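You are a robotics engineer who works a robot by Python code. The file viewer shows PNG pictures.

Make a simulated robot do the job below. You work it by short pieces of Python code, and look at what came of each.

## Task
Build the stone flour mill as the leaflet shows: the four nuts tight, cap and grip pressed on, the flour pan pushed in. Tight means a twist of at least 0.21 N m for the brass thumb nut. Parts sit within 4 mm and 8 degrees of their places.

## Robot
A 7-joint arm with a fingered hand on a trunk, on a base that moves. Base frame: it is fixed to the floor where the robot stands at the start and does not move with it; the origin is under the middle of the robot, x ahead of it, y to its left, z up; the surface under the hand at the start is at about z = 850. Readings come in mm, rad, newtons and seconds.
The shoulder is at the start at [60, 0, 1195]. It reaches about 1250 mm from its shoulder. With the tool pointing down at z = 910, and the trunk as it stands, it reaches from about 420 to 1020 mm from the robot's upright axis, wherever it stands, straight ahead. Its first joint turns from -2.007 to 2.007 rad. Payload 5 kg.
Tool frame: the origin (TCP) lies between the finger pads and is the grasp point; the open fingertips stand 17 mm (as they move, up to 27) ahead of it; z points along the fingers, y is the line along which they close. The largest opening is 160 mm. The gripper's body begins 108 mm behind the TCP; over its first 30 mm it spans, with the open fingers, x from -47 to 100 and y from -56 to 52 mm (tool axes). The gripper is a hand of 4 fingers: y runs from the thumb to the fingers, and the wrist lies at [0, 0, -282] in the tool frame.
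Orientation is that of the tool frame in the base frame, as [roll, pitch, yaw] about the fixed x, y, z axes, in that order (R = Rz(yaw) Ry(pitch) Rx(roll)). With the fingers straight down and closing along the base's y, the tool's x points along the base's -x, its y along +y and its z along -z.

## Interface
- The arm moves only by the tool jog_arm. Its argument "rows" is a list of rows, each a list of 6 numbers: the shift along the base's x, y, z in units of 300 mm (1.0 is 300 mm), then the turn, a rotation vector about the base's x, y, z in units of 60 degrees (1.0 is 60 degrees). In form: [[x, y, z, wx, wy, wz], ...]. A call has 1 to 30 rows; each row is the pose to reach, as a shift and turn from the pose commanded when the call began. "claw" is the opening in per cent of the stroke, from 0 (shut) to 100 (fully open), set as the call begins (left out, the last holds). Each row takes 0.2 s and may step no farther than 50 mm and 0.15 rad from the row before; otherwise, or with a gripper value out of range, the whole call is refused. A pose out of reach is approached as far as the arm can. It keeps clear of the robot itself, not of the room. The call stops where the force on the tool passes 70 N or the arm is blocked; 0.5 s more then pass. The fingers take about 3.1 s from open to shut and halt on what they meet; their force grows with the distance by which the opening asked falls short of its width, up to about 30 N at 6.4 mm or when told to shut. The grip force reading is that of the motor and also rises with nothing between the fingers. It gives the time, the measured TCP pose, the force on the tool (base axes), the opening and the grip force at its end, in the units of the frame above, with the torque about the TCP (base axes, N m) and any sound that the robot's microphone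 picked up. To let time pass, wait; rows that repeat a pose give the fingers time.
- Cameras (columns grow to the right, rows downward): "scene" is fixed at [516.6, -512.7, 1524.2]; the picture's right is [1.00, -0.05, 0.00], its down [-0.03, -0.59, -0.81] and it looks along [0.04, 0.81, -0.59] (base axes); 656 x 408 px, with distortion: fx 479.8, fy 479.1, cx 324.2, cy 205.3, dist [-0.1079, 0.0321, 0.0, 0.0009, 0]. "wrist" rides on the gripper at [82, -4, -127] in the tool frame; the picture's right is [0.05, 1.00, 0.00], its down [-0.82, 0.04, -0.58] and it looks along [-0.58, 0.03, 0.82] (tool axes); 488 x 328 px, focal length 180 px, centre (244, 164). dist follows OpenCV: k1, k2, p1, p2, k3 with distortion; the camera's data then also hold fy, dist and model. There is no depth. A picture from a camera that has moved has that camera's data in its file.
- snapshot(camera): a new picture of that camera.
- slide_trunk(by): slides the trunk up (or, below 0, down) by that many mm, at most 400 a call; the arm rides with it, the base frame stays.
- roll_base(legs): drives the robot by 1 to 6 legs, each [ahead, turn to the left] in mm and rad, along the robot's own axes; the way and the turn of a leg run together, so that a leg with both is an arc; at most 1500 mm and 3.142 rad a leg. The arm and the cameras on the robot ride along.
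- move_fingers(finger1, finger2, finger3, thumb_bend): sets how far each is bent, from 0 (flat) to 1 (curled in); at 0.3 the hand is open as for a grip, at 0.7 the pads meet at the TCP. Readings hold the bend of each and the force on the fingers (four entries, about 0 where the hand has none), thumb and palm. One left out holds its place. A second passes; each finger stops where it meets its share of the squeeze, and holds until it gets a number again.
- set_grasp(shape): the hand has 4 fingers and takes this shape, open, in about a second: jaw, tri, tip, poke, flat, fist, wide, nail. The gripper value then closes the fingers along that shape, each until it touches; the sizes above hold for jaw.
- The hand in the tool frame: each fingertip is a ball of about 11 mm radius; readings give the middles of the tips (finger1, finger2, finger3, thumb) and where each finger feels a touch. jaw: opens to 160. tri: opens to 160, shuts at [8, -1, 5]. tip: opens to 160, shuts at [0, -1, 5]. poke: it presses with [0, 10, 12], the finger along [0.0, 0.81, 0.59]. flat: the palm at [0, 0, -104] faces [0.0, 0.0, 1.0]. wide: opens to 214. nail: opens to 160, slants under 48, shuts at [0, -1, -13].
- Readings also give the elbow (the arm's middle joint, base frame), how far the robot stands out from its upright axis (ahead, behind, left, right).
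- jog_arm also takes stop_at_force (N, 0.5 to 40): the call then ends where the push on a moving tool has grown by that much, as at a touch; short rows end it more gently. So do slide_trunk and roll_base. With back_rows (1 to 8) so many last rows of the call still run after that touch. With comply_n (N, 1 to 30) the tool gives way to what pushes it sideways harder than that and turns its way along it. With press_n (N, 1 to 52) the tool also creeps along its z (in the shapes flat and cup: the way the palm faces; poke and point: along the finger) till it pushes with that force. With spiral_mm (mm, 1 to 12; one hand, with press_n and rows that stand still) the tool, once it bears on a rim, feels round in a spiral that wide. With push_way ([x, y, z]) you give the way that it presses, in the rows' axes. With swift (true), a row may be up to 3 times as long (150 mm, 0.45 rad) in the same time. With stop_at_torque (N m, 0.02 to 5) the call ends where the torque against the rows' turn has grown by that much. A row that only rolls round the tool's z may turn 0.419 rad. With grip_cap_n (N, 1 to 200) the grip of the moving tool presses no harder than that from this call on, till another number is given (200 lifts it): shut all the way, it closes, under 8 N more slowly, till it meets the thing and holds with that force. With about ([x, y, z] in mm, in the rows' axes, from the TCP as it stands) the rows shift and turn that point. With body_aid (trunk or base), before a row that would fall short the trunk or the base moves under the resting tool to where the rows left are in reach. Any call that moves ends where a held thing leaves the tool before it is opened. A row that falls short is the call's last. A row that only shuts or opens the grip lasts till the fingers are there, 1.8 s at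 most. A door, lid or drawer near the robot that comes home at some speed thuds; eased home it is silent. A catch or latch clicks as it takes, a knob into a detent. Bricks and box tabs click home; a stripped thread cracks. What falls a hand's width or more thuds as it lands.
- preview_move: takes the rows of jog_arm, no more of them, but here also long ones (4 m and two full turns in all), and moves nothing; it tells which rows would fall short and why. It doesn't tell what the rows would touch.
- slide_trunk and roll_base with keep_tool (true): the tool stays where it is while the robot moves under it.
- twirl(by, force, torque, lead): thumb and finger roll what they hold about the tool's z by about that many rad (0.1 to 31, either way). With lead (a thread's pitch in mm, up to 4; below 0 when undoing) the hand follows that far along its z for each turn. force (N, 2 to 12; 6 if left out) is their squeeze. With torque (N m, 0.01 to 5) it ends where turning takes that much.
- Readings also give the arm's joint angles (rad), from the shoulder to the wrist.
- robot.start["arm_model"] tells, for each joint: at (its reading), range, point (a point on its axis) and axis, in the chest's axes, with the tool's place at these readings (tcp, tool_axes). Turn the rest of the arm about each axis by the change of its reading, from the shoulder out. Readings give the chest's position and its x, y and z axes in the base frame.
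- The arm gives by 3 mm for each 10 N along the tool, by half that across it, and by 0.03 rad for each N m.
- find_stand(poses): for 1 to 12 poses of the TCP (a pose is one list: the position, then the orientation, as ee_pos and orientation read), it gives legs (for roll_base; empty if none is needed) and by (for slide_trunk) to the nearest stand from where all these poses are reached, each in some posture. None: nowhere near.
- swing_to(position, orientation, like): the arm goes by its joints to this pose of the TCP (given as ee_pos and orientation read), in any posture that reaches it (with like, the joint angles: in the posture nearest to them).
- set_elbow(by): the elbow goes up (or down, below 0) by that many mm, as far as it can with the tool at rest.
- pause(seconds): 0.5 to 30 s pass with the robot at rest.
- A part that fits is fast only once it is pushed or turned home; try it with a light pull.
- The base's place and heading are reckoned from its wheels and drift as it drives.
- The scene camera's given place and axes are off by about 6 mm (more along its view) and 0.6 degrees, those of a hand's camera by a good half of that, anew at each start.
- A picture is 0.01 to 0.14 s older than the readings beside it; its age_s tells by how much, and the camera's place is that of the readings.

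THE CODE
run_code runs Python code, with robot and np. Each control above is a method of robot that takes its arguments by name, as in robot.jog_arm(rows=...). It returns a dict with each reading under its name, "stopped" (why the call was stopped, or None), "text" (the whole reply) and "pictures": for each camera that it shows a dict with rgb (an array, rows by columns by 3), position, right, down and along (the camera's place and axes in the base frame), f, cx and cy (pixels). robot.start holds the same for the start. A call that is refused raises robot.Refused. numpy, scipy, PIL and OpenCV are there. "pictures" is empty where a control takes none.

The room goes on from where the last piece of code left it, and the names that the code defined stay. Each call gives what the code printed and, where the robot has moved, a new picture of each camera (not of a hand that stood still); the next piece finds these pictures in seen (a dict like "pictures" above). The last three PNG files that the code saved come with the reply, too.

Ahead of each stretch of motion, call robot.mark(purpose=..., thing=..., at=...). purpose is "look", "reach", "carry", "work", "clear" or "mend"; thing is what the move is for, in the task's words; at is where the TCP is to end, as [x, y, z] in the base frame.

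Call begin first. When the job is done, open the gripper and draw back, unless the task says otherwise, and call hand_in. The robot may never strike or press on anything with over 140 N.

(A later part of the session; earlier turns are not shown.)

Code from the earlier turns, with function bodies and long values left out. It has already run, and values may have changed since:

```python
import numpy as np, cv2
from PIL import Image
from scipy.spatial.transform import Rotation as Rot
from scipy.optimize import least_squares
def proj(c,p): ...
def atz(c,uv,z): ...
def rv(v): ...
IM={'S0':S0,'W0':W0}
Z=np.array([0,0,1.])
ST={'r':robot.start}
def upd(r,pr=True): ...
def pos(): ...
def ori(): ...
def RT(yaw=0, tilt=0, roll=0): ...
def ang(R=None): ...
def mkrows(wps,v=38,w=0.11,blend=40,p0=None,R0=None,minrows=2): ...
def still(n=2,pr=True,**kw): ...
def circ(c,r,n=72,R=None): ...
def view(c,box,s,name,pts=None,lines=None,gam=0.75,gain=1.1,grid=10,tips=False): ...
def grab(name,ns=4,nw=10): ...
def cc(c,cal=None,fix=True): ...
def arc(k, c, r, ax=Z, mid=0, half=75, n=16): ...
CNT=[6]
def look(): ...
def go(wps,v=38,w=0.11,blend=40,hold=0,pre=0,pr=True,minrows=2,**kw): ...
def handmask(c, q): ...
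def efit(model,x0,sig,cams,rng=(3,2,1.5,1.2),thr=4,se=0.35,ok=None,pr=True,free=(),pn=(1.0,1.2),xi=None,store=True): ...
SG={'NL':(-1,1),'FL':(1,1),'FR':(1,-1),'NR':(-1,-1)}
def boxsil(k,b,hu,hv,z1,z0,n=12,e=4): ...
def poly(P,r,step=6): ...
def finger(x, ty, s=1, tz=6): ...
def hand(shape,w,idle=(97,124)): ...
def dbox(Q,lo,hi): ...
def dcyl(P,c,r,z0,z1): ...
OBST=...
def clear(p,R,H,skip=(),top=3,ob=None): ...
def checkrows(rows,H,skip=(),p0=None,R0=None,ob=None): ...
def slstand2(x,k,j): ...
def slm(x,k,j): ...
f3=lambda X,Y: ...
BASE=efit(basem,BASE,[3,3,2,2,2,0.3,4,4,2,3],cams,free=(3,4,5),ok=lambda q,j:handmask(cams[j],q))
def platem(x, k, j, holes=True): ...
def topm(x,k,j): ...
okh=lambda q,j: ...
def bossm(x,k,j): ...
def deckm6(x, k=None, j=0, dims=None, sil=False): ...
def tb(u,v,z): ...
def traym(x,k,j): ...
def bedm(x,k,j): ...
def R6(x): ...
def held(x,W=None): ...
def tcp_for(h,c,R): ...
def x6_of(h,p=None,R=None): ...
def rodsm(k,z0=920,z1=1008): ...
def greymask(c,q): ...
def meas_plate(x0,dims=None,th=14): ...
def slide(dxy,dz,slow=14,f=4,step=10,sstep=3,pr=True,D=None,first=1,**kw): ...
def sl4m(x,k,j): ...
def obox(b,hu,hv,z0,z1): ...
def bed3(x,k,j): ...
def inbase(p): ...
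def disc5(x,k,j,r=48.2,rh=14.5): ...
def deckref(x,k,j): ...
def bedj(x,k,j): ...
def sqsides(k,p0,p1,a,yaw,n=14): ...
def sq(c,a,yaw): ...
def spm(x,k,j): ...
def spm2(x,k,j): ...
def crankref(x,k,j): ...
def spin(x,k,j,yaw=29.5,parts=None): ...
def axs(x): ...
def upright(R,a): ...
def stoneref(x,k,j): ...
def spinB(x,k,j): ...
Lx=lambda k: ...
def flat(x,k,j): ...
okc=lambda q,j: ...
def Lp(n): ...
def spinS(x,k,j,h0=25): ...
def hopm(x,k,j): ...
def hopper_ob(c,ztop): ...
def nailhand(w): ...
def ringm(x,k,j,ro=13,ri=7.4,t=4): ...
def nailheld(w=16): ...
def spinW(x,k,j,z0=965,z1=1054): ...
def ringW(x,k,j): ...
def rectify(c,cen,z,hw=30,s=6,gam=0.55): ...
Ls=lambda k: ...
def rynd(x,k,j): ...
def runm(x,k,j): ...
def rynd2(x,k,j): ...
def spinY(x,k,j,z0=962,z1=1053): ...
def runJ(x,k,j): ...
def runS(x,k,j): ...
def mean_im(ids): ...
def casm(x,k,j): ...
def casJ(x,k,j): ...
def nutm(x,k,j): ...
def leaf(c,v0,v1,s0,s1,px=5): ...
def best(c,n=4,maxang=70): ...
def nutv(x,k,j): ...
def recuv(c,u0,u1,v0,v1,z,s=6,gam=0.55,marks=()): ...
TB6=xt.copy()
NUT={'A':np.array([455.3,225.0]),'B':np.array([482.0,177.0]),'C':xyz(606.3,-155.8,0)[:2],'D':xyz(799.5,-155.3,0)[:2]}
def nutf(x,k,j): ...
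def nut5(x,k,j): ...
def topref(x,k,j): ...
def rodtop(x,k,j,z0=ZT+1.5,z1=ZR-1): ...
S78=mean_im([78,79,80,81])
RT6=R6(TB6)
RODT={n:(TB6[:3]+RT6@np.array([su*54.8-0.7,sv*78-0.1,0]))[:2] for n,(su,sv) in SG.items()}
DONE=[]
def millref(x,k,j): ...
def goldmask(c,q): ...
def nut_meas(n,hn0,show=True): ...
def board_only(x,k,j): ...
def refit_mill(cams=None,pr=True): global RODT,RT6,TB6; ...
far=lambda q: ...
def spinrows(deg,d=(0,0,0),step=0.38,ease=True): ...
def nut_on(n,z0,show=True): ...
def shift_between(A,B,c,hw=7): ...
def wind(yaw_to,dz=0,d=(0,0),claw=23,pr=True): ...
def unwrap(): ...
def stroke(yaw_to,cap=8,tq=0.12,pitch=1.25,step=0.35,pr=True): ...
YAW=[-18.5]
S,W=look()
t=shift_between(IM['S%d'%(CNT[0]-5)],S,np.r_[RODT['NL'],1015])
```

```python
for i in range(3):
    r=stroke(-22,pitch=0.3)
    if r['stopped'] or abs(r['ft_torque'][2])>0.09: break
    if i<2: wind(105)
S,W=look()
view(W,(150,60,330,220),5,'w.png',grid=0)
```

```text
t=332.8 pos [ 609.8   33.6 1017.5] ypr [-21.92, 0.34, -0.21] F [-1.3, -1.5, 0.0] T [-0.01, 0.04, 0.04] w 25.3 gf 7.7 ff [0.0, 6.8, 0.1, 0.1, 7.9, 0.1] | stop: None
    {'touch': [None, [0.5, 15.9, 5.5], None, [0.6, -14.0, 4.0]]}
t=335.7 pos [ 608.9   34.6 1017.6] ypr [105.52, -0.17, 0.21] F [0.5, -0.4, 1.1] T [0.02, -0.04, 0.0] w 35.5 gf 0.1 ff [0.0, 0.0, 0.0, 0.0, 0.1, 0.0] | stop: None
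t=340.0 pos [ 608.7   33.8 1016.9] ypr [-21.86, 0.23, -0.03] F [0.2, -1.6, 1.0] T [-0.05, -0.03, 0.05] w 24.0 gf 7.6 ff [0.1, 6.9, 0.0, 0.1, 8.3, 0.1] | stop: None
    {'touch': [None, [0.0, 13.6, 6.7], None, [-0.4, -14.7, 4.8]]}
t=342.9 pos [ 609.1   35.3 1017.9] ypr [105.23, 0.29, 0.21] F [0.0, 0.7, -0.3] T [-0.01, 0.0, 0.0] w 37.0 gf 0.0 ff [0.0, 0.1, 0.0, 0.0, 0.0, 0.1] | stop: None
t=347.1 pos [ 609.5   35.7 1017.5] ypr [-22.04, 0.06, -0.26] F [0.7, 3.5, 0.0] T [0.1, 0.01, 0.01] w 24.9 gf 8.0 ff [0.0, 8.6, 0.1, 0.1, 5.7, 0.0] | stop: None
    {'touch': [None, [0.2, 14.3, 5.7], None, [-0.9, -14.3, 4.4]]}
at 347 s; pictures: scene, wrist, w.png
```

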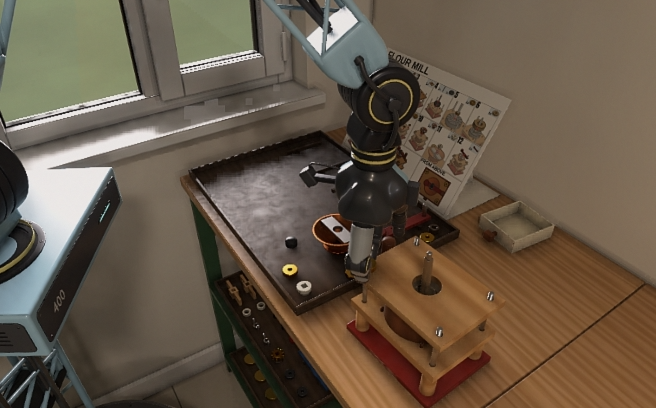

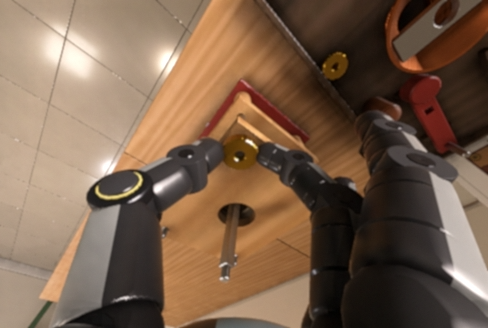

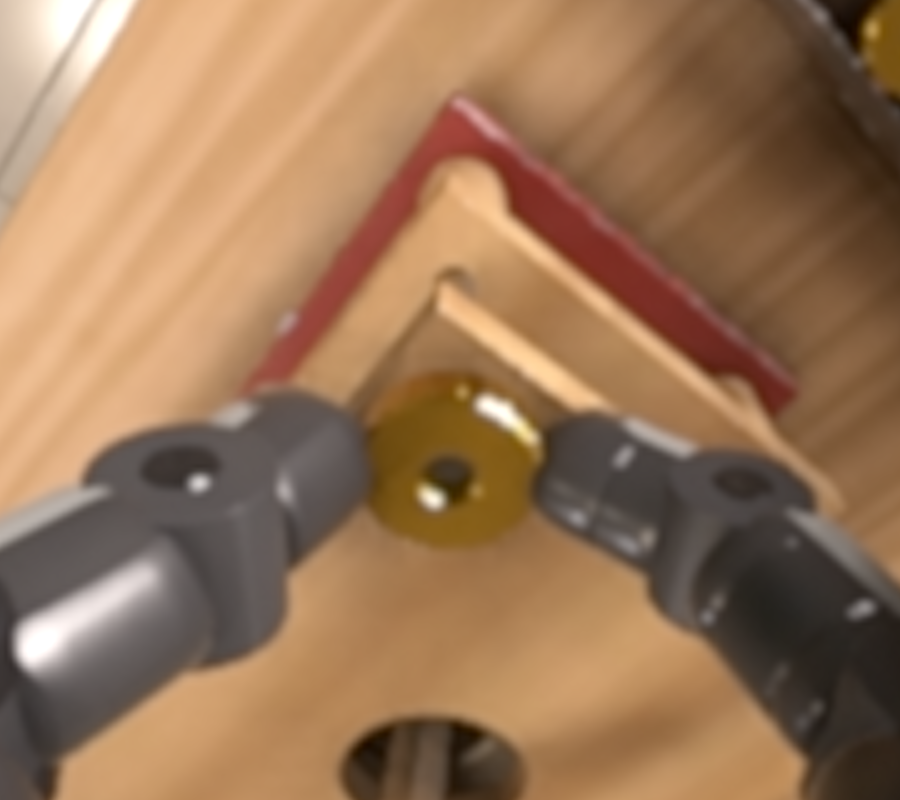

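```python
wind(105)
S,W=look(); y,h=nut_on('NL',1014)
print([ (n,IM['S%d'%n]['tcp'].round(1).tolist(),round(ang(IM['S%d'%n]['R'])[0])) for n in range(CNT[0]-8,CNT[0]+1)])
ref=[n for n in range(CNT[0]-9,CNT[0]) if abs(ang(IM['S%d'%n]['R'])[0]-101.56)<0.1][0]
print(shift_between(IM['S%d'%ref],S,np.r_[RODT['NL'],1015]))
xt=efit(board_only,TB6,[3,3,1,2,1,1],[S],ok=lambda q,j:greymask(S,q))
```

```text
t=350.2 pos [ 608.3   35.6 1016.9] ypr [105.23, -0.06, 0.26] F [-0.1, 0.1, -0.5] T [-0.04, -0.01, -0.04] w 35.8 gf 0.1 ff [0.1, 0.0, 0.1, 0.0, 0.0, 0.0] | stop: None
fit [0.] sd [1.] n 32 mad 0.15 [[1.42, -2.91, 0.25]]
fit [ 608.85   37.08 1013.31] sd [0.2  0.43 0.53] n 51 mad 0.26 []
nut top [ 608.85   37.08 1013.31] gap 0.01 in tool [-4.46 -0.33  3.84] tcp true [ 609.72   32.69 1017.15] tips over board 0.85
[(87, [610.9, 35.0, 1034.1], 77), (88, [609.0, 34.7, 1018.1], 102), (89, [609.1, 34.9, 1017.9], 42), (90, [609.3, 34.6, 1017.6], -20), (91, [608.6, 35.2, 1017.7], 102), (92, [609.4, 34.8, 1017.5], -18), (93, [609.3, 34.1, 1017.3], 105), (94, [609.5, 35.7, 1017.5], -22), (95, [608.3, 35.6, 1016.9], 105)]
[-0.03  1.    1.02]
fit [697.79   0.46 996.96  32.66  -0.18  -0.06] sd [0.34 0.71 0.81 0.16 0.21 0.18] n 133 mad 0.14 []
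at 350 s; pictures: scene, wrist, w.png
```

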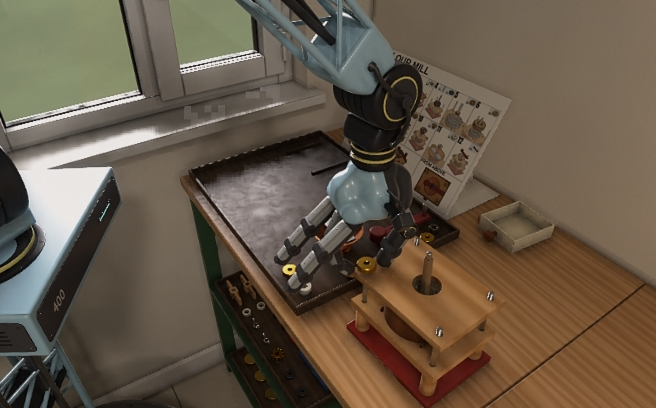

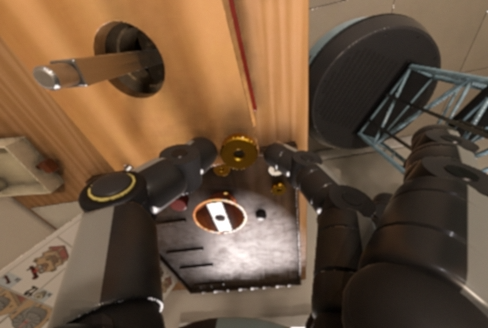

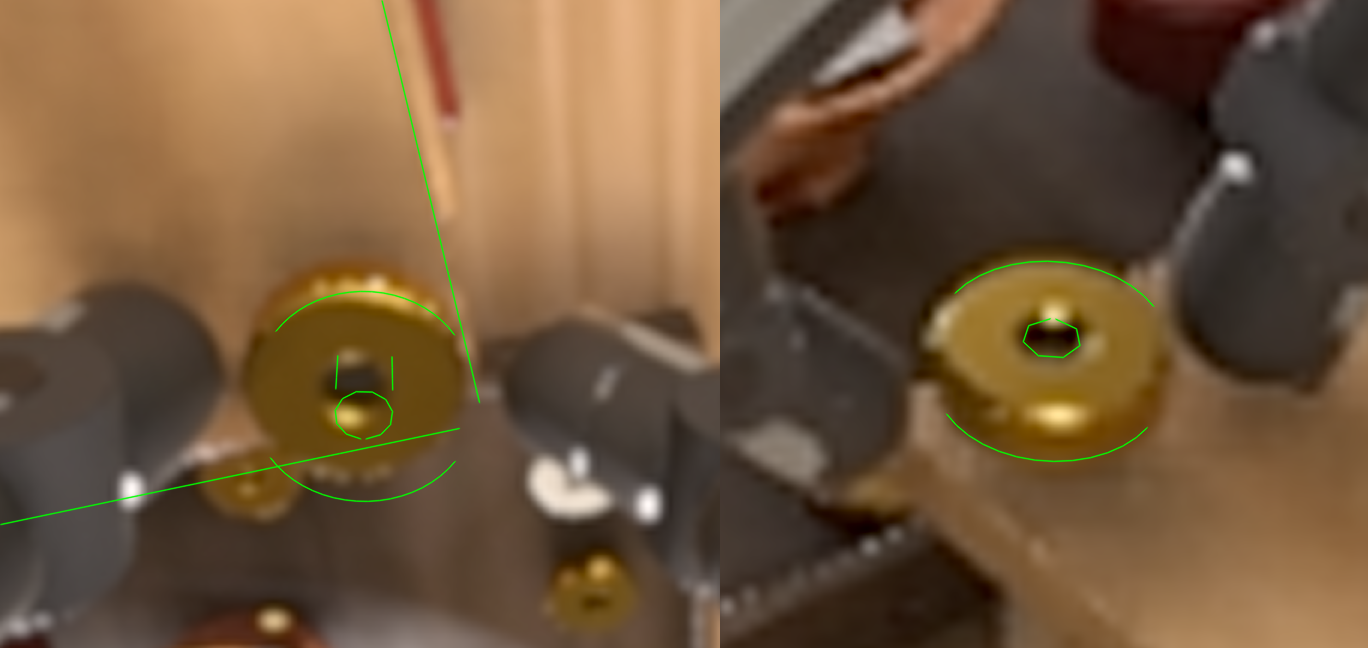

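```python
SREF=S
def corners(S,ref=None):
    ref=ref or SREF; out={}
    for n,(su,sv) in SG.items():
        c=TB6[:3]+RT6@np.array([su*66,sv*92,-3]); out[n]=(shift_between(ref,S,c,hw=8)[:2]).round(2).tolist()
    return {n:out[n] for n in ('FR','NR')}
for i in range(3):
    r=stroke(-22,pitch=0.3)
    S,W=look(); c=corners(S); print(c)
    if r['stopped'] or abs(r['ft_torque'][2])>0.09 or c['FR'][1]<-0.25: break
    if i<2: wind(105)
view(W,(150,60,330,220),5,'w.png',grid=0)
```

```text
t=354.5 pos [ 609.4   35.  1016.8] ypr [-22.09, 0.29, 0.26] F [0.6, -0.2, -0.2] T [0.0, -0.02, 0.05] w 24.5 gf 7.7 ff [0.0, 7.1, 0.0, 0.0, 6.3, 0.0] | stop: None
    {'touch': [None, [0.9, 15.0, 6.0], None, [-1.4, -14.6, 4.1]]}
{'FR': [0.02, -0.01], 'NR': [-0.07, 0.13]}
t=357.5 pos [ 608.8   34.6 1017.2] ypr [105.52, -0.57, -0.03] F [0.5, 1.1, 0.4] T [0.0, 0.02, 0.01] w 36.7 gf 0.1 ff [0.1, 0.0, 0.0, 0.0, 0.0, 0.1] | stop: None
t=362.0 pos [ 609.4   34.  1017.3] ypr [-21.98, 0.69, 0.55] F [-0.4, 2.4, -0.5] T [0.02, 0.0, 0.05] w 25.8 gf 8.5 ff [0.0, 7.2, 0.0, 0.0, 5.4, 0.0] | stop: None
    {'touch': [None, [1.4, 15.0, 6.0], None, [-1.7, -14.2, 4.1]]}
{'FR': [-0.2, -0.17], 'NR': [-0.07, 0.14]}
t=364.9 pos [ 609.6   33.4 1017.3] ypr [105.52, -0.92, 0.26] F [0.3, 0.5, 0.2] T [0.0, 0.01, 0.01] w 36.9 gf 0.1 ff [0.0, 0.0, 0.1, 0.0, 0.0, 0.0] | stop: None
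t=369.5 pos [ 609.    34.3 1016.9] ypr [-22.21, 0.69, 0.89] F [-0.8, 0.9, -0.4] T [0.04, 0.02, 0.0] w 26.2 gf 7.4 ff [0.0, 6.6, 0.1, 0.0, 6.3, 0.1] | stop: None
    {'touch': [None, [0.5, 14.6, 5.5], None, [-1.0, -16.0, 3.7]]}
{'FR': [-0.23, -0.09], 'NR': [-0.07, 0.17]}
at 369 s; pictures: scene, wrist, w.png
```

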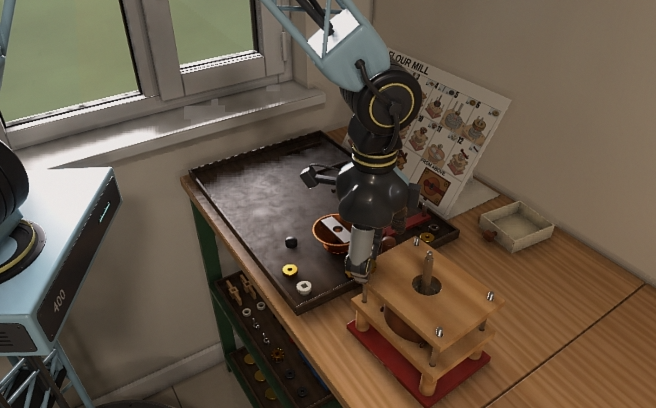

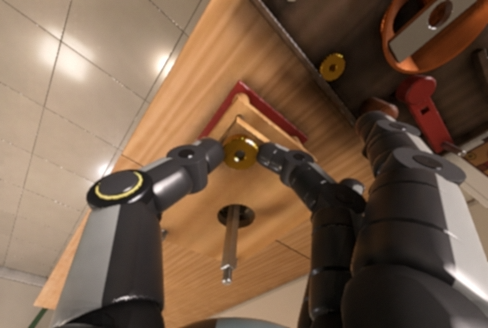

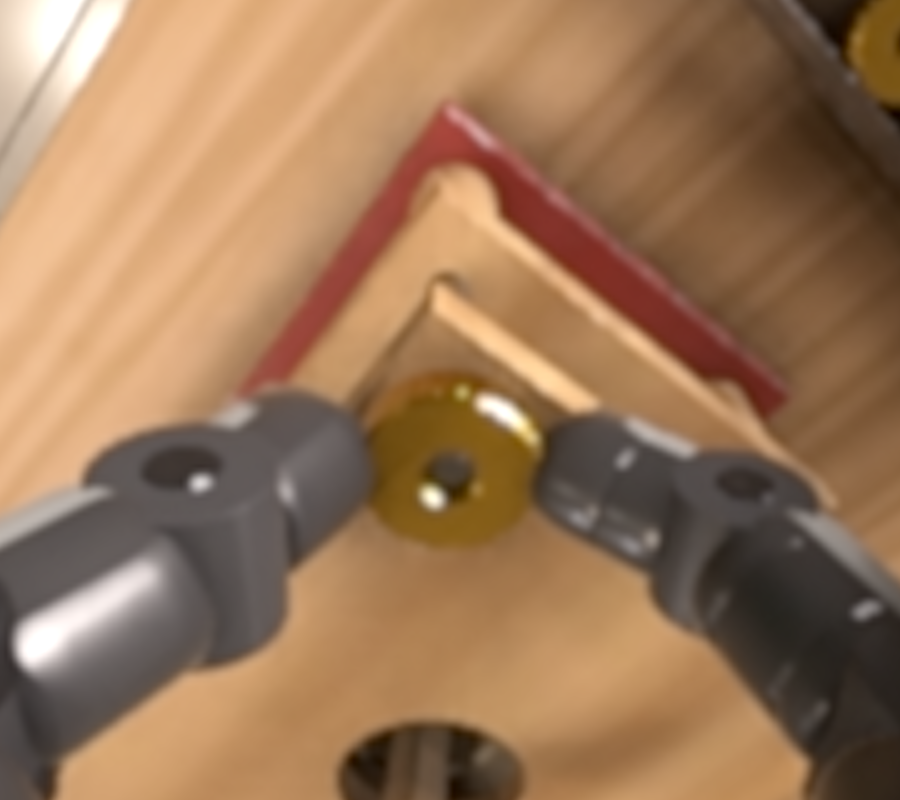

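```python
def wind(yaw_to,dz=0,d=(0,0),claw=23,pr=True):
    dy=yaw_to-YAW[0]; R0=ori(); a=np.radians(dy); n=max(2,int(np.ceil(abs(a)/0.40+1)))
    rows=[[0]*6]+spinrows(dy,(d[0],d[1],dz),step=0.41)
    # right the lean in the first row
    z=R0[:,2]; c=np.cross(z,-Z)
    if np.linalg.norm(c)>0.008:
        Dm=rv(c); rows=[list(r[:3])+list(Rot.from_matrix(Dm@rv(np.array(r[3:])*np.radians(60))).as_rotvec()/np.radians(60)) for r in rows]
    r=upd(robot.jog_arm(rows=rows,claw=claw),pr); YAW[0]=yaw_to; unwrap(); return r
wind(105)
S,W=look()
def nut_tool(W,z0=3.):
    W.pop('fix',None)
    def m(x,k,j):
        c=W['tcp']+W['R']@np.array(x[:3]); return [arc(k,c,15.15,Z,180,60,20),arc(k,c-Z*7.6,15.15,Z,0,55,20),arc(k,c,4.0,Z,0,175,12)]
    h=efit(m,[0,-1,z0],[2,2,1.5],[W],ok=lambda q,j:handmask(W,q),rng=(4,2.5,1.5,1.2),pr=False); return h,m(h,cc(W),0)
h,L=nut_tool(W); print('in tool',h)
print(shift_between(IM['S88'],S,np.r_[RODT['NL'],1015]),shift_between(IM['S95'],S,np.r_[RODT['NL'],1014]),corners(S))
a=view(W,(200,115,280,190),8,None,grid=0,lines=L)
o=[view(IM[n],(352,250,382,280),20,None,grid=0) for n in ('S88','S95','S%d'%CNT[0])]
Image.fromarray(np.hstack([a[:600]]+[b[:600] for b in o])[:, :]).resize((1830,450)).save('w.png')
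```

```text
t=371.5 pos [ 608.7   34.4 1016.9] ypr [105.63, 0.23, -0.26] F [-0.3, 0.1, 0.5] T [0.0, 0.01, 0.01] w 36.1 gf 0.0 ff [0.0, 0.1, 0.0, 0.1, 0.4, 0.0] | stop: None
    {'touch': [None, None, None, [-7.0, -34.1, 18.8]]}
in tool [-1.37 -2.    3.33]
[-0.1   1.61  1.03] [-0.15  0.48  1.  ] {'FR': [-0.18, -0.14], 'NR': [-0.02, 0.12]}
at 371 s; pictures: scene, wrist, w.png
```

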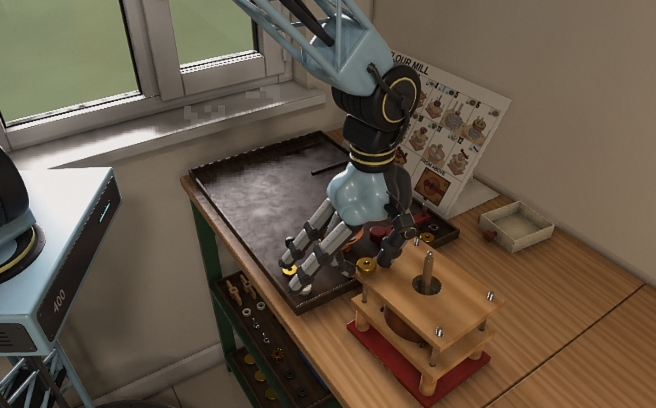

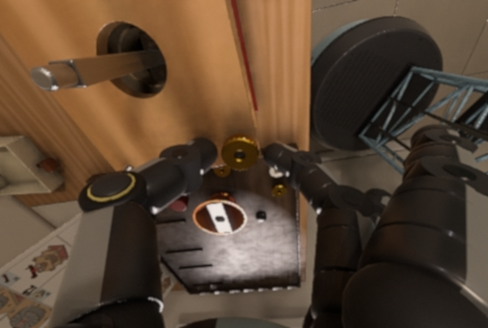

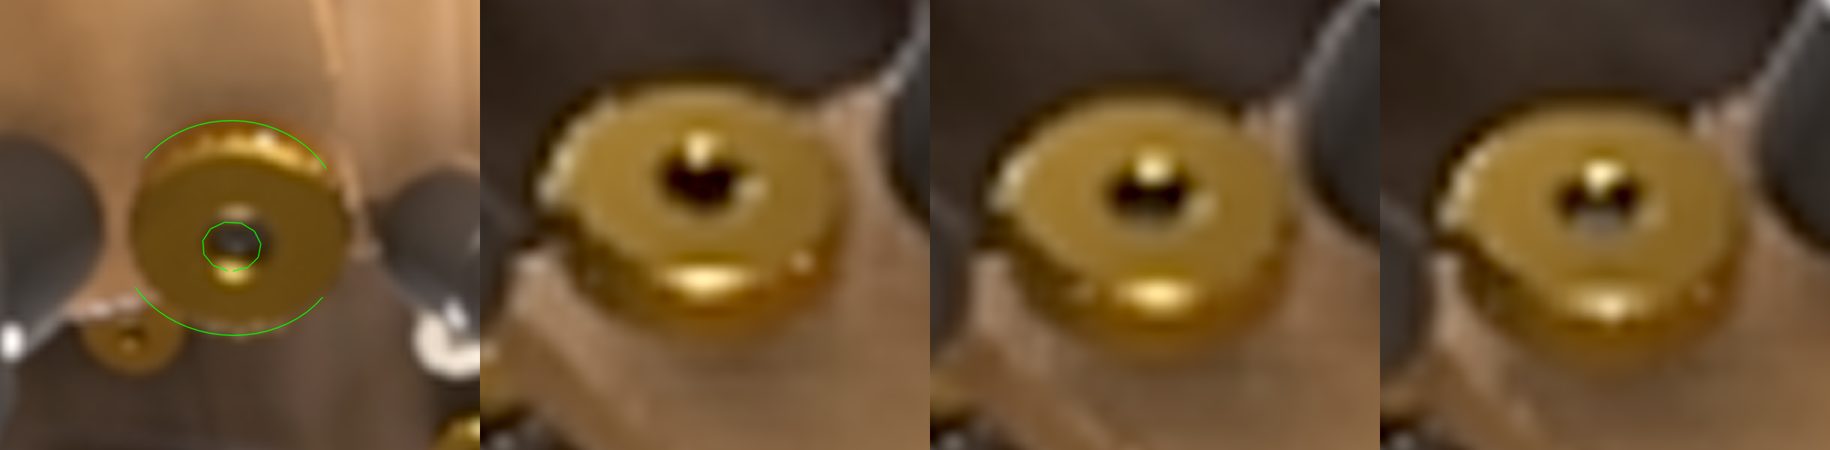

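```python
d=ori()@np.array([-1.0,-0.8,-0.3])
upd(robot.jog_arm(rows=[list(d/300)+[0,0,0]]))
for i in range(3):
    r=stroke(-22,pitch=0.0,step=0.3)
    S,W=look(); c=corners(S); print(c)
    if r['stopped'] or abs(r['ft_torque'][2])>0.09 or c['FR'][1]<-0.45: break
    if i<2: wind(105)
view(W,(150,60,330,220),5,'w.png',grid=0)
```

```text
t=372.0 pos [ 608.9   34.8 1016.8] ypr [105.29, 0.06, -0.38] F [0.5, 0.1, 0.2] T [-0.04, -0.03, 0.03] w 36.1 gf 0.0 ff [0.0, 0.0, 0.0, 0.0, 0.7, 0.0] | stop: None
    {'touch': [None, None, None, [-4.2, -33.9, 18.8]]}
t=376.5 pos [ 609.5   36.4 1016.7] ypr [-22.38, -0.4, 0.15] F [1.6, -1.4, 0.1] T [0.0, 0.03, 0.04] w 25.6 gf 8.4 ff [0.0, 8.2, 0.1, 0.0, 6.6, 0.0] | stop: None
    {'touch': [None, [1.6, 15.2, 7.5], None, [-0.3, -15.0, 4.3]]}
{'FR': [-0.26, 0.37], 'NR': [-0.56, 0.37]}
t=379.4 pos [ 608.4   34.7 1016.9] ypr [105.4, 0.11, 0.03] F [-0.3, -0.8, -0.1] T [0.0, 0.03, 0.03] w 37.4 gf 0.2 ff [0.0, 0.0, 0.1, 0.1, 0.0, 0.0] | stop: None
t=383.6 pos [ 610.1   34.4 1016.5] ypr [-22.49, 0.0, -0.21] F [0.7, -1.1, 0.8] T [0.01, -0.02, 0.04] w 26.7 gf 8.2 ff [0.0, 6.6, 0.0, 0.1, 7.2, 0.0] | stop: None
    {'touch': [None, [1.5, 13.4, 6.0], None, [-1.0, -14.6, 4.3]]}
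{'FR': [0.06, 0.01], 'NR': [-0.04, -0.08]}
t=386.5 pos [ 609.7   36.9 1016.8] ypr [105.57, 0.29, 0.09] F [0.0, 0.2, -0.1] T [-0.06, 0.0, -0.01] w 36.7 gf 0.0 ff [0.0, 0.0, 0.0, 0.1, 0.1, 0.0] | stop: None
t=391.0 pos [ 610.3   34.6 1018.2] ypr [-22.55, -0.23, -0.03] F [1.5, -1.5, 0.6] T [-0.01, -0.02, 0.04] w 25.2 gf 7.9 ff [0.1, 5.9, 0.0, 0.0, 6.6, 0.1] | stop: None
    {'touch': [None, [0.5, 14.3, 6.2], None, [-1.7, -14.6, 5.1]]}
{'FR': [-0.13, -0.4], 'NR': [0.16, -0.14]}
at 391 s; pictures: scene, wrist, w.png
```

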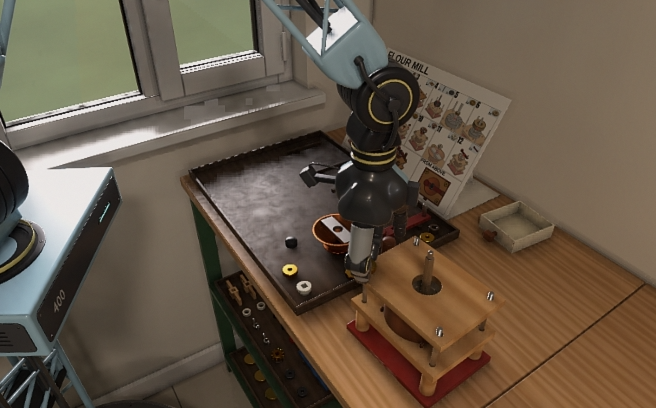

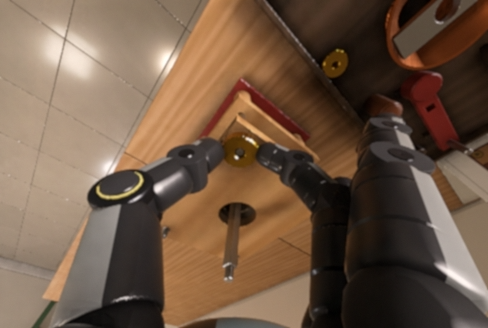

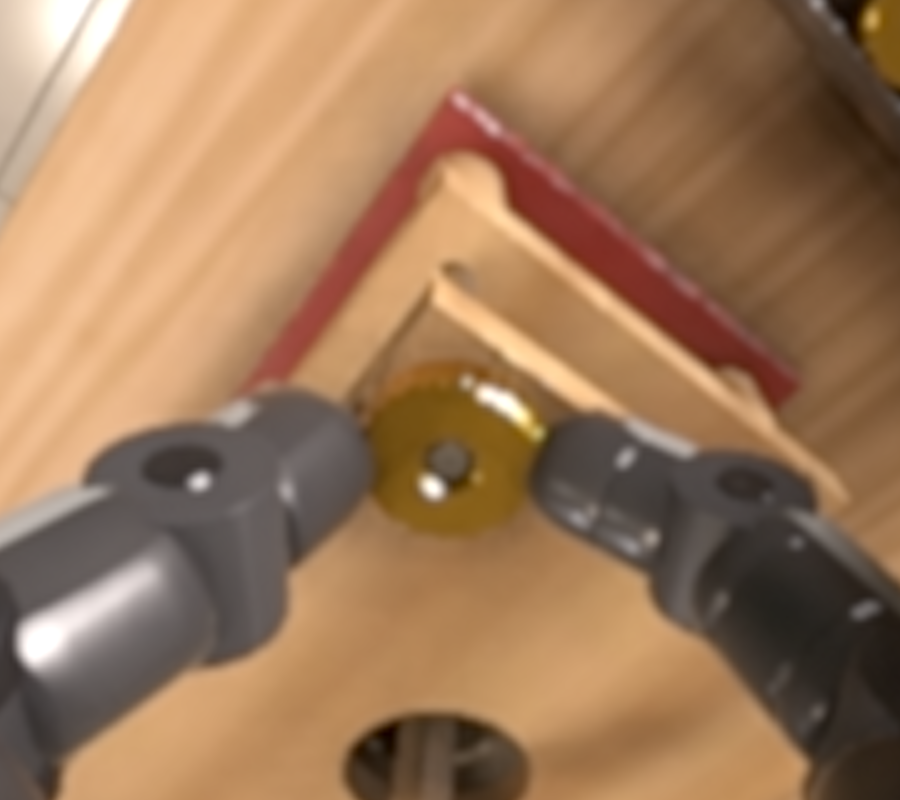

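```python
wind(105)
S,W=look()
h,L=nut_tool(W,4); print('in tool',h)
print(shift_between(IM['S88'],S,np.r_[RODT['NL'],1015]),shift_between(IM['S95'],S,np.r_[RODT['NL'],1014]),corners(S))
Sh=grab('H',24,2)[0]
for Sx in (SREF,Sh): xt=efit(board_only,TB6,[3,3,0.1,2,1,1],[Sx],ok=lambda q,j:greymask(Sx,q))
for n in ('FR','NR','FL'): print(n,'rod',shift_between(SREF,Sh,np.r_[RODT[n],1010],hw=3).round(2))
o=[view(I,bx,12,None,grid=0) for bx in ((475,283,515,313),(352,250,392,280)) for I in (SREF,Sh)]
Image.fromarray(np.vstack([np.hstack(o[:2]),np.hstack(o[2:])])).save('w.png')
```

```text
t=394.0 pos [ 610.6   36.2 1016.8] ypr [105.57, 0.11, -0.21] F [-0.2, 0.3, -0.3] T [-0.03, -0.01, -0.01] w 35.9 gf 0.0 ff [0.0, 0.0, 0.0, 0.0, 0.1, 0.0] | stop: None
in tool [-1.47 -1.48  5.15]
[-0.12  2.09  1.04] [-0.12  1.12  1.02] {'FR': [-0.06, -0.66], 'NR': [0.27, -0.47]}
fit [697.51  -0.04 997.59  32.68  -0.17   0.02] sd [0.16 0.18 0.1  0.16 0.2  0.16] n 132 mad 0.15 []
fit [697.55   0.44 997.59  32.99  -0.71  -0.38] sd [0.16 0.18 0.1  0.16 0.21 0.17] n 139 mad 0.16 []
FR rod [-0.    0.01  1.  ]
NR rod [ 0.   -0.01  1.  ]
FL rod [ 0.01 -0.02  1.01]
at 394 s; pictures: scene, wrist, w.png
```

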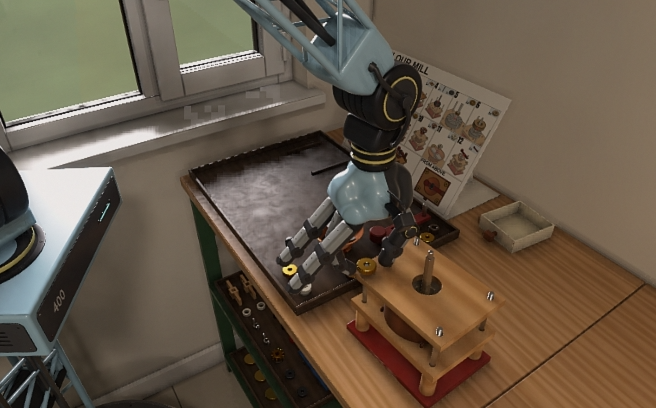

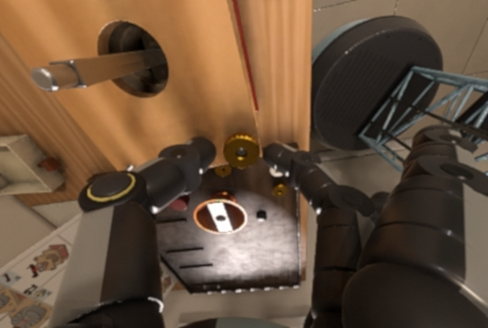

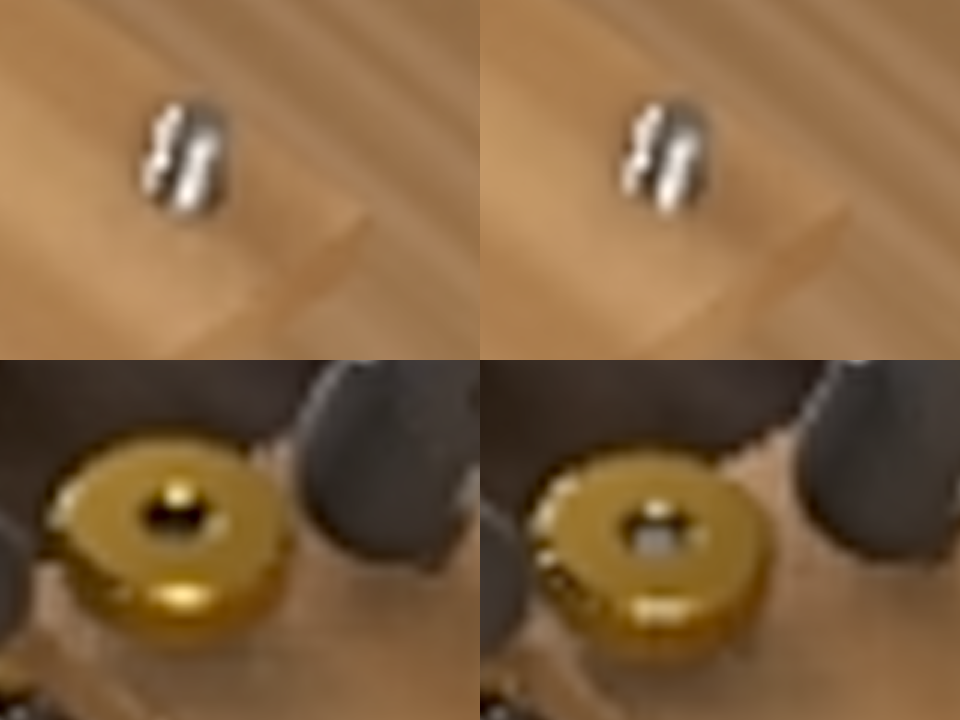

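```python
robot.mark(purpose='mend',thing='brass thumb nut',at=[608.9,35.6,1017])
wind(12,d=(ori()@np.array([-1.0,-0.4,0]))[:2])
r=stroke(108,pitch=0.0,step=0.3,tq=0.3)
Sh=grab('H',24,2)[0]
xt=efit(board_only,TB6,[3,3,0.1,2,1,1],[Sh],ok=lambda q,j:greymask(Sh,q)); print(corners(Sh))
```

```text
t=395.8 pos [ 610.2   38.4 1018.1] ypr [11.44, -0.23, -0.15] F [0.5, 0.0, 0.3] T [0.01, -0.05, 0.01] w 35.8 gf 0.1 ff [0.0, 0.1, 0.0, 0.0, 0.1, 0.1] | stop: None
t=399.9 pos [ 609.1   37.7 1019. ] ypr [108.49, 0.29, -0.21] F [-3.5, 1.7, 0.5] T [0.01, 0.04, -0.07] w 24.4 gf 8.1 ff [0.0, 8.5, 0.1, 0.0, 4.6, 0.1] | stop: None
    {'touch': [None, [2.3, 15.6, 7.5], None, [1.6, -14.0, 7.3]]}
fit [697.47  -0.25 997.59  32.06  -0.2    0.03] sd [0.16 0.18 0.1  0.15 0.18 0.16] n 141 mad 0.18 []
{'FR': [-0.05, 0.39], 'NR': [-0.39, 0.32]}
at 400 s; pictures: scene, wrist
```

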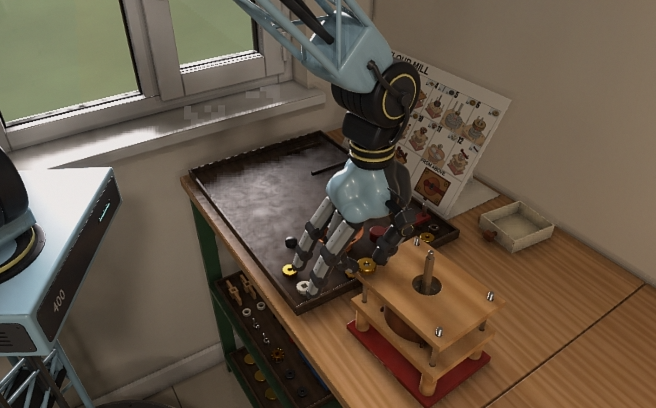

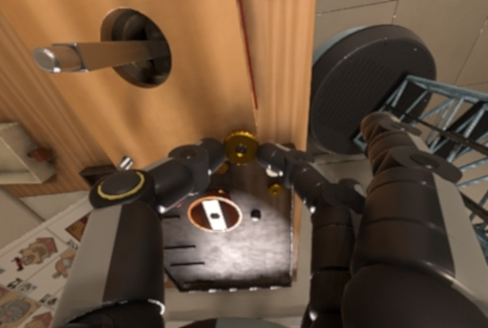

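```python
DONE.append('NL'); OBST.pop('nutA',None); OBST['nNL']=('c',RODT['NL'],15.2,997,1012)
robot.mark(purpose='clear',thing='brass thumb nut',at=[609,37,1045])
upd(robot.jog_arm(rows=[[0,0,z/300,0,0,0] for z in (0,3,14,26)],claw=25))
R=RT(0); p=np.r_[NUT['B'],900]-R@np.array([0,-1.3,0])
wps=[(np.array([530,130,1035.]),RT(55)),(p+[3,-3,55],R),(p,R)]
rows=mkrows(wps,v=40,w=0.135,blend=[60,35]); print(len(rows),checkrows(rows,hand('tip',41)),clear(np.r_[p[:2],878],R,hand('tip',41),skip=('tray','nutB'),top=5))
robot.mark(purpose='reach',thing='brass thumb nut',at=[float(p[0]),float(p[1]),878])
go(wps,v=40,w=0.135,blend=[60,35])
S,W=look()
y=efit(nutf,[*NUT['B'],873.0],[2,2,0.7],[W],ok=lambda q,j:handmask(W,q)); print(ori().T@(y-pos()))
view(W,(150,60,340,220),5,'w.png',grid=0,lines=nutf(y,cc(W),0))
```

```text
t=403.0 pos [ 610.    38.2 1045.3] ypr [108.38, 0.34, -0.26] F [0.5, 0.0, 0.8] T [0.0, 0.04, -0.03] w 39.2 gf 0.1 ff [0.0, 0.0, 0.0, 0.0, 0.0, 0.0] | stop: None
18 [(8.6, 17, 'hopper', [-30, 94, -18]), (9.5, 16, 'hopper', [-30, 95, -7]), (18.0, 15, 'hopper', [-30, 97, 4])] [(3.3, 'white', [0, -37, -3]), (5.1, 'twN', [0, -37, -3]), (5.5, 'cap', [-30, 97, 4]), (5.9, 'hopper', [-30, 86, -32]), (7.0, 'table', [0, 32, 6])]
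t=407.1 pos [481.3 177.  899. ] ypr [-0.32, -0.06, 0.03] F [-0.3, -0.6, 0.3] T [0.03, 0.01, -0.02] w 39.2 gf 0.1 ff [0.0, 0.0, 0.0, 0.0, 0.0, 0.0] | stop: None
fit [481.85 177.38 873.63] sd [0.39 0.17 0.61] n 46 mad 0.29 []
[-0.52  0.37 25.37]
at 407 s; pictures: scene, wrist, w.png
```

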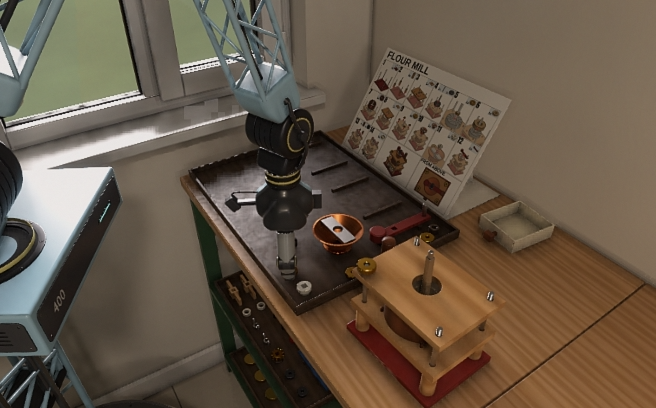

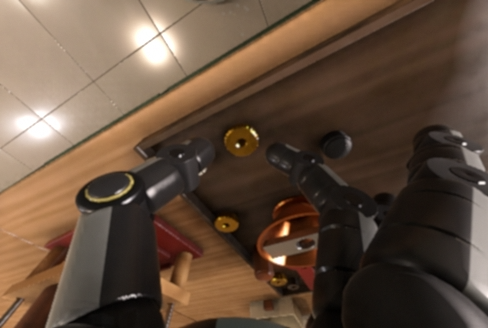

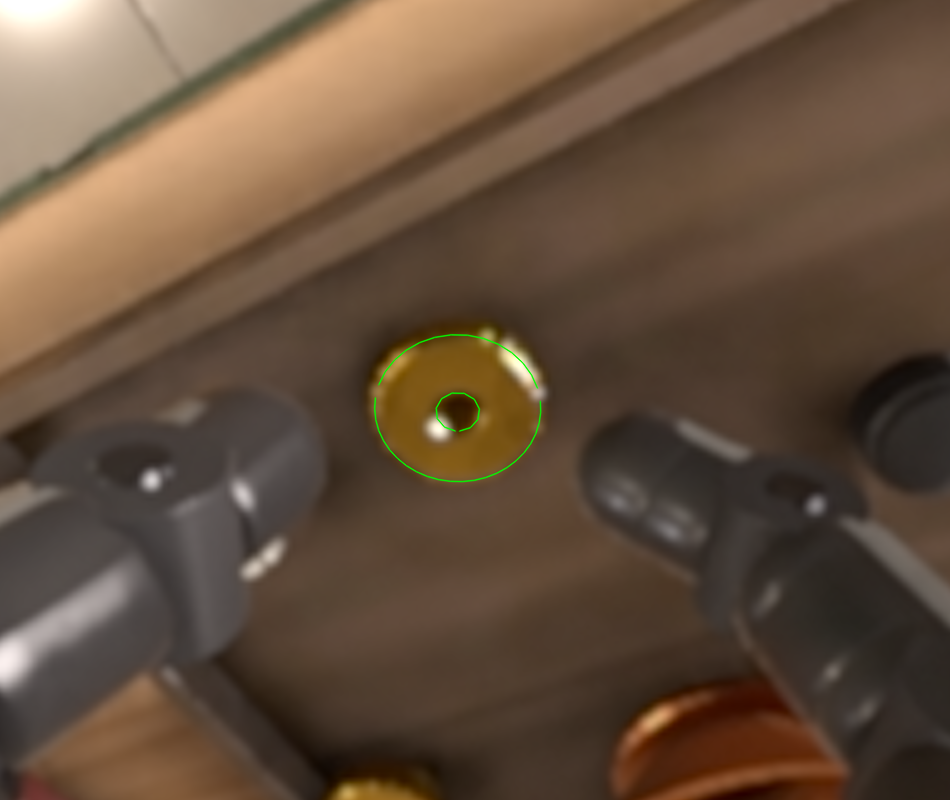

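```python
rows=[[1.0/300,1.2/300,-z/300,0,0,0] for z in (5,11,16,19.5,22,24,25.5)]
upd(robot.jog_arm(rows=rows,stop_at_force=1.5))
S,W=look(); h,L=nut_tool(W,4.0); print(h)
y=efit(nutf,[*y[:2],pos()[2]-4.3],[2,2,0.2],[W],ok=lambda q,j:handmask(W,q)); print(ori().T@(y-pos()))
view(W,(180,110,310,210),8,'w.png',grid=0,lines=nutf(y,cc(W),0))
```

```text
t=408.9 pos [482.8 178.5 877.6] ypr [-0.32, -0.17, 0.09] F [-0.1, -0.2, -0.1] T [0.0, -0.02, -0.02] w 39.6 gf 0.0 ff [0.0, 0.1, 0.0, 0.0, 0.4, 0.0] | stop: stopped in row 7: the force on the tool changed by as much as was asked; the commanded pose now lies on the row's line, as far along as the tool got
[-0.72 -1.09  5.74]
fit [482.05 177.53 873.4 ] sd [0.19 0.14 0.2 ] n 47 mad 0.3 []
[ 0.76 -0.98  4.2 ]
at 409 s; pictures: scene, wrist, w.png
```

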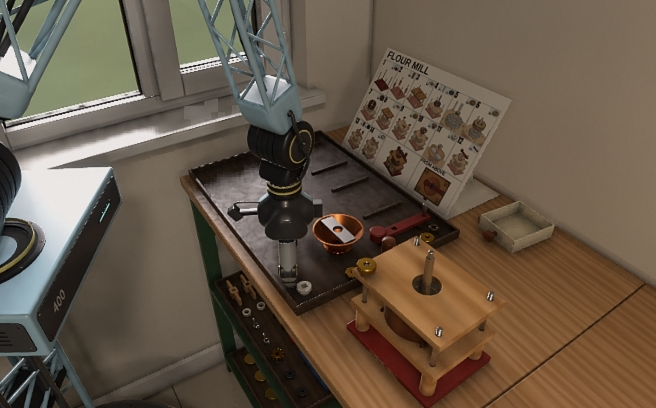

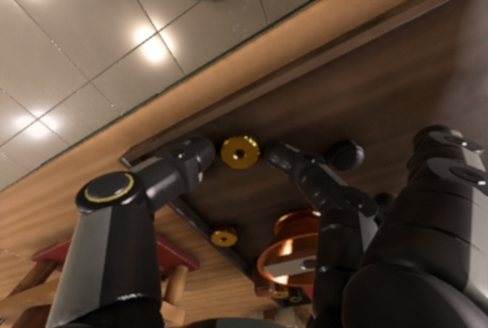

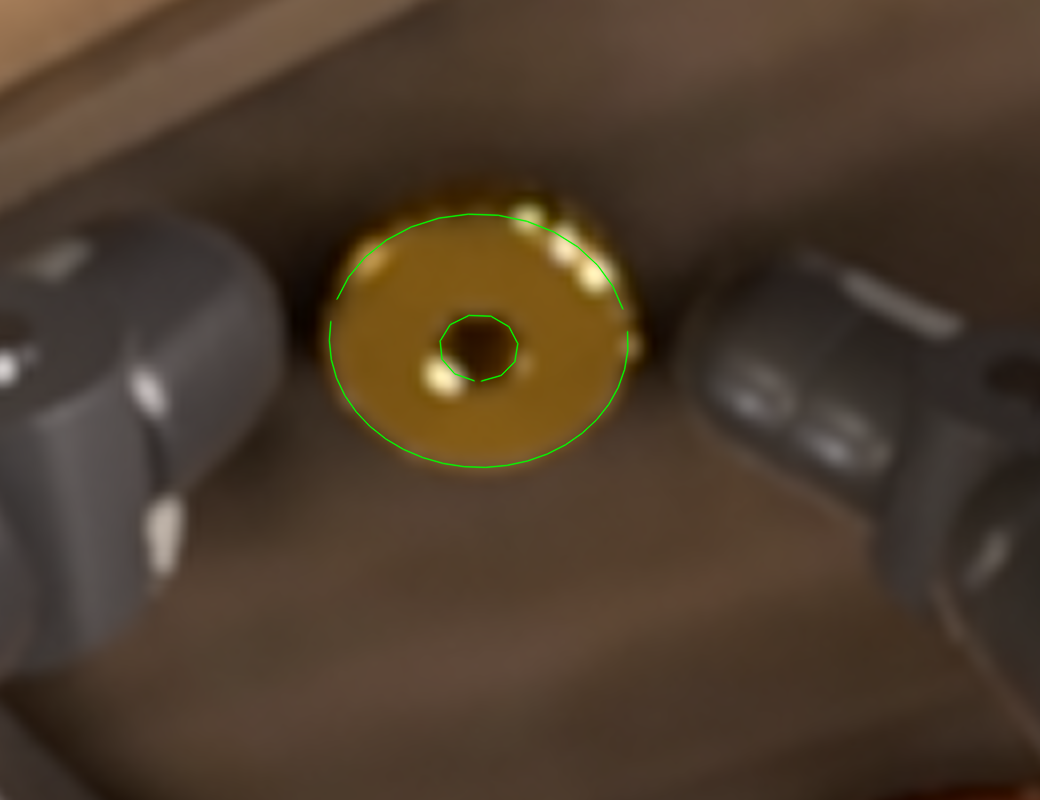

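```python
TB0=np.array([699.62,0.78,997.61,31.95,-0.05,0.04]); R0_=R6(TB0)
ROD0={n:(TB0[:3]+R0_@np.array([su*54.8-0.7,sv*78-0.1,0]))[:2] for n,(su,sv) in SG.items()}
def update_rods(S,names=('FL','FR','NR'),pr=True):
    global RODT
    k=cc(S); A=[];B=[]
    for n in names:
        c=np.r_[ROD0[n],1007]; t=shift_between(S78,S,np.r_[ROD0[n],1011],hw=4)
        A.append(ROD0[n]); B.append(atz(k,proj(k,c)+t[:2],1007)[:2])
    A=np.array(A);B=np.array(B); c0=A.mean(0)
    f=lambda x:((A-c0)@rv([0,0,x[2]])[:2,:2].T+c0+x[:2]-B).ravel()
    x=least_squares(f,[0,0,0]).x
    RODT={n:(ROD0[n]-c0)@rv([0,0,x[2]])[:2,:2].T+c0+x[:2] for n in ROD0}
    if pr: print('rods',{n:v.round(2).tolist() for n,v in RODT.items()},'res',f(x).round(2),'turn',round(np.degrees(x[2]),2))
refit_mill(); print({n:v.round(2).tolist() for n,v in RODT.items()}); update_rods(S)
def spindle_now(S,x0):
    def m(x,k,j):
        b=np.r_[np.mean(list(RODT.values()),0),938]; t=np.r_[x[:2],1069]; P=lambda z:b+(t-b)*(z-938)/131
        return sqsides(k,P(1003),P(1054),4.85,x[2],24)+[arc(k,t,3.8,Z,180,100,10)]
    return efit(m,x0,[4,4,10],[S],rng=(4,2.5,1.5,1.2))
spn=spindle_now(S,[694.5,-3.5,32]); OBST['spindle']=('c',spn[:2],8,990,1069)
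upd(robot.jog_arm(rows=[[-0.3/300,0,0.3/300,0,0,0]]*3,claw=0,grip_cap_n=9))
hn=np.array([0.0,-1.3,18.5])
R=RT(24); p=np.r_[RODT['FR'],1016.5]-R@hn
robot.mark(purpose='carry',thing='brass thumb nut',at=[float(p[0]),float(p[1]),1021])
wps=[(pos()+[0,0,45],ori()),(np.array([540,140,1075.]),RT(7)),(np.array([700,25,1104.]),RT(18)),(np.r_[p[:2],1100],R),(p,R)]
rows=mkrows(wps,v=34,blend=[20,70,50,30]); print(len(rows),checkrows(rows,hand('tip',28,idle=(100,)),skip=('nutB','tray','table')))
```

```text
fit [697.52  -0.3  997.58  32.04  -0.35  -0.05] sd [0.15 0.16 0.1  0.13 0.12 0.14] n 154 mad 0.15 []
{'NL': [609.15, 36.29], 'FL': [702.05, 94.44], 'FR': [784.81, -37.8], 'NR': [691.91, -95.94]}
rods {'NL': [611.02, 37.36], 'FL': [704.07, 95.28], 'FR': [786.5, -37.16], 'NR': [693.46, -95.08]} res [-0.59 -0.06  0.74 -0.73 -0.15  0.8 ] turn -0.05
fit [692.29  -9.88  43.48] sd [0.28 0.69 3.65] n 54 mad 0.12 []
t=410.8 pos [482.5 177.7 876.7] ypr [-0.32, -0.17, 0.09] F [-0.36, -0.31, 0.02] T [-0.03, 0.01, 0.0] w 24.2 gf 8.7 ff [0.0, 8.6, 0.0, 0.1, 8.8, 0.1] | stop: None
    {'touch': [None, [-0.2, 14.7, 6.3], None, [0.0, -15.5, 4.5]]}
19 [(5.6, 0, 'hopper', [-30, 89, -30]), (9.6, 1, 'hopper', [-30, 98, -7]), (17.5, 18, 'rFR', [0, 25, 6])]
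at 411 s; pictures: scene, wrist
```

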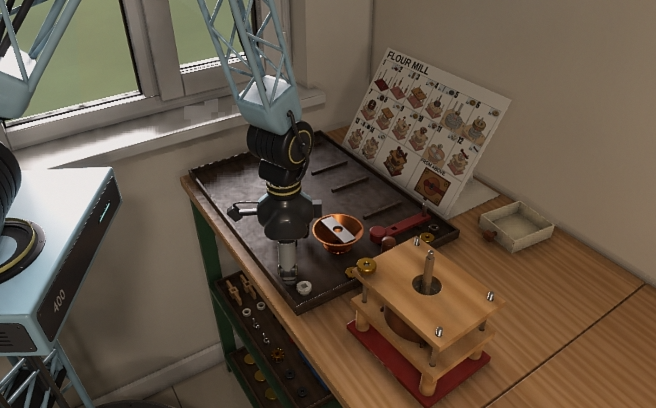

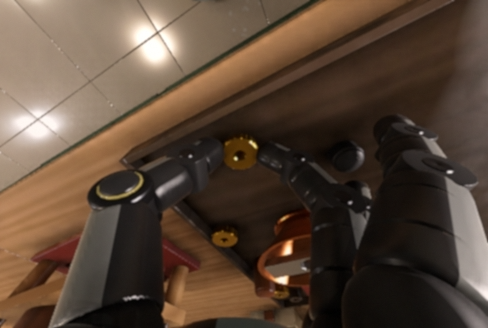

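```python
print(BASE)
def base_edges(x,k,j): 
    xx=np.array(BASE,float).copy(); xx[:3]=x; return boxsil(k,xx,xx[6],xx[7],xx[8],xx[8]-xx[9])
def redok(S):
    im=S['rgb'].astype(float); m=((im[...,0]>2.1*im[...,1])).astype(np.uint8); m=cv2.dilate(m,np.ones((5,5),np.uint8))
    def f(q,j):
        qi=np.clip(np.round(q).astype(int),0,[655,407]); return (m[qi[:,1],qi[:,0]]>0)&(q[:,1]<404)
    return f
B0=efit(base_edges,BASE[:3],[3,3,2],[S78],ok=redok(S78))
def update_rods(S,pr=True):
    global RODT,BNOW,MC
    BNOW=efit(base_edges,BNOW if 'BNOW' in globals() else B0,[3,3,2],[S],ok=redok(S),pr=pr)
    D=rv([0,0,np.radians(BNOW[2]-B0[2])])[:2,:2]
    RODT={n:D@(ROD0[n]-B0[:2])+BNOW[:2] for n in ROD0}; MC=np.mean(list(RODT.values()),0)
    if pr: print('rods',{n:v.round(2).tolist() for n,v in RODT.items()},MC)
Sh=grab('H',16,2)[0]; update_rods(Sh)
view(Sh,(335,215,515,408),6,'s.png',grid=0,lines=base_edges(BNOW,cc(Sh),0)+[circ([*RODT[n],1009.5],4) for n in RODT])
```

```text
[698.47  -0.73  31.79  54.75  78.06   3.82  74.89 100.29 863.59   8.1 ]
fit [698.37  -0.78  31.87] sd [0.33 0.3  0.24] n 26 mad 0.07 []
fit [696.96  -1.56  32.7 ] sd [0.34 0.31 0.24] n 26 mad 0.11 []
rods {'NL': [609.34, 35.46], 'FL': [701.49, 94.8], 'FR': [785.95, -36.36], 'NR': [693.8, -95.7]} [697.65  -0.45]
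at 411 s; pictures: s.png
```

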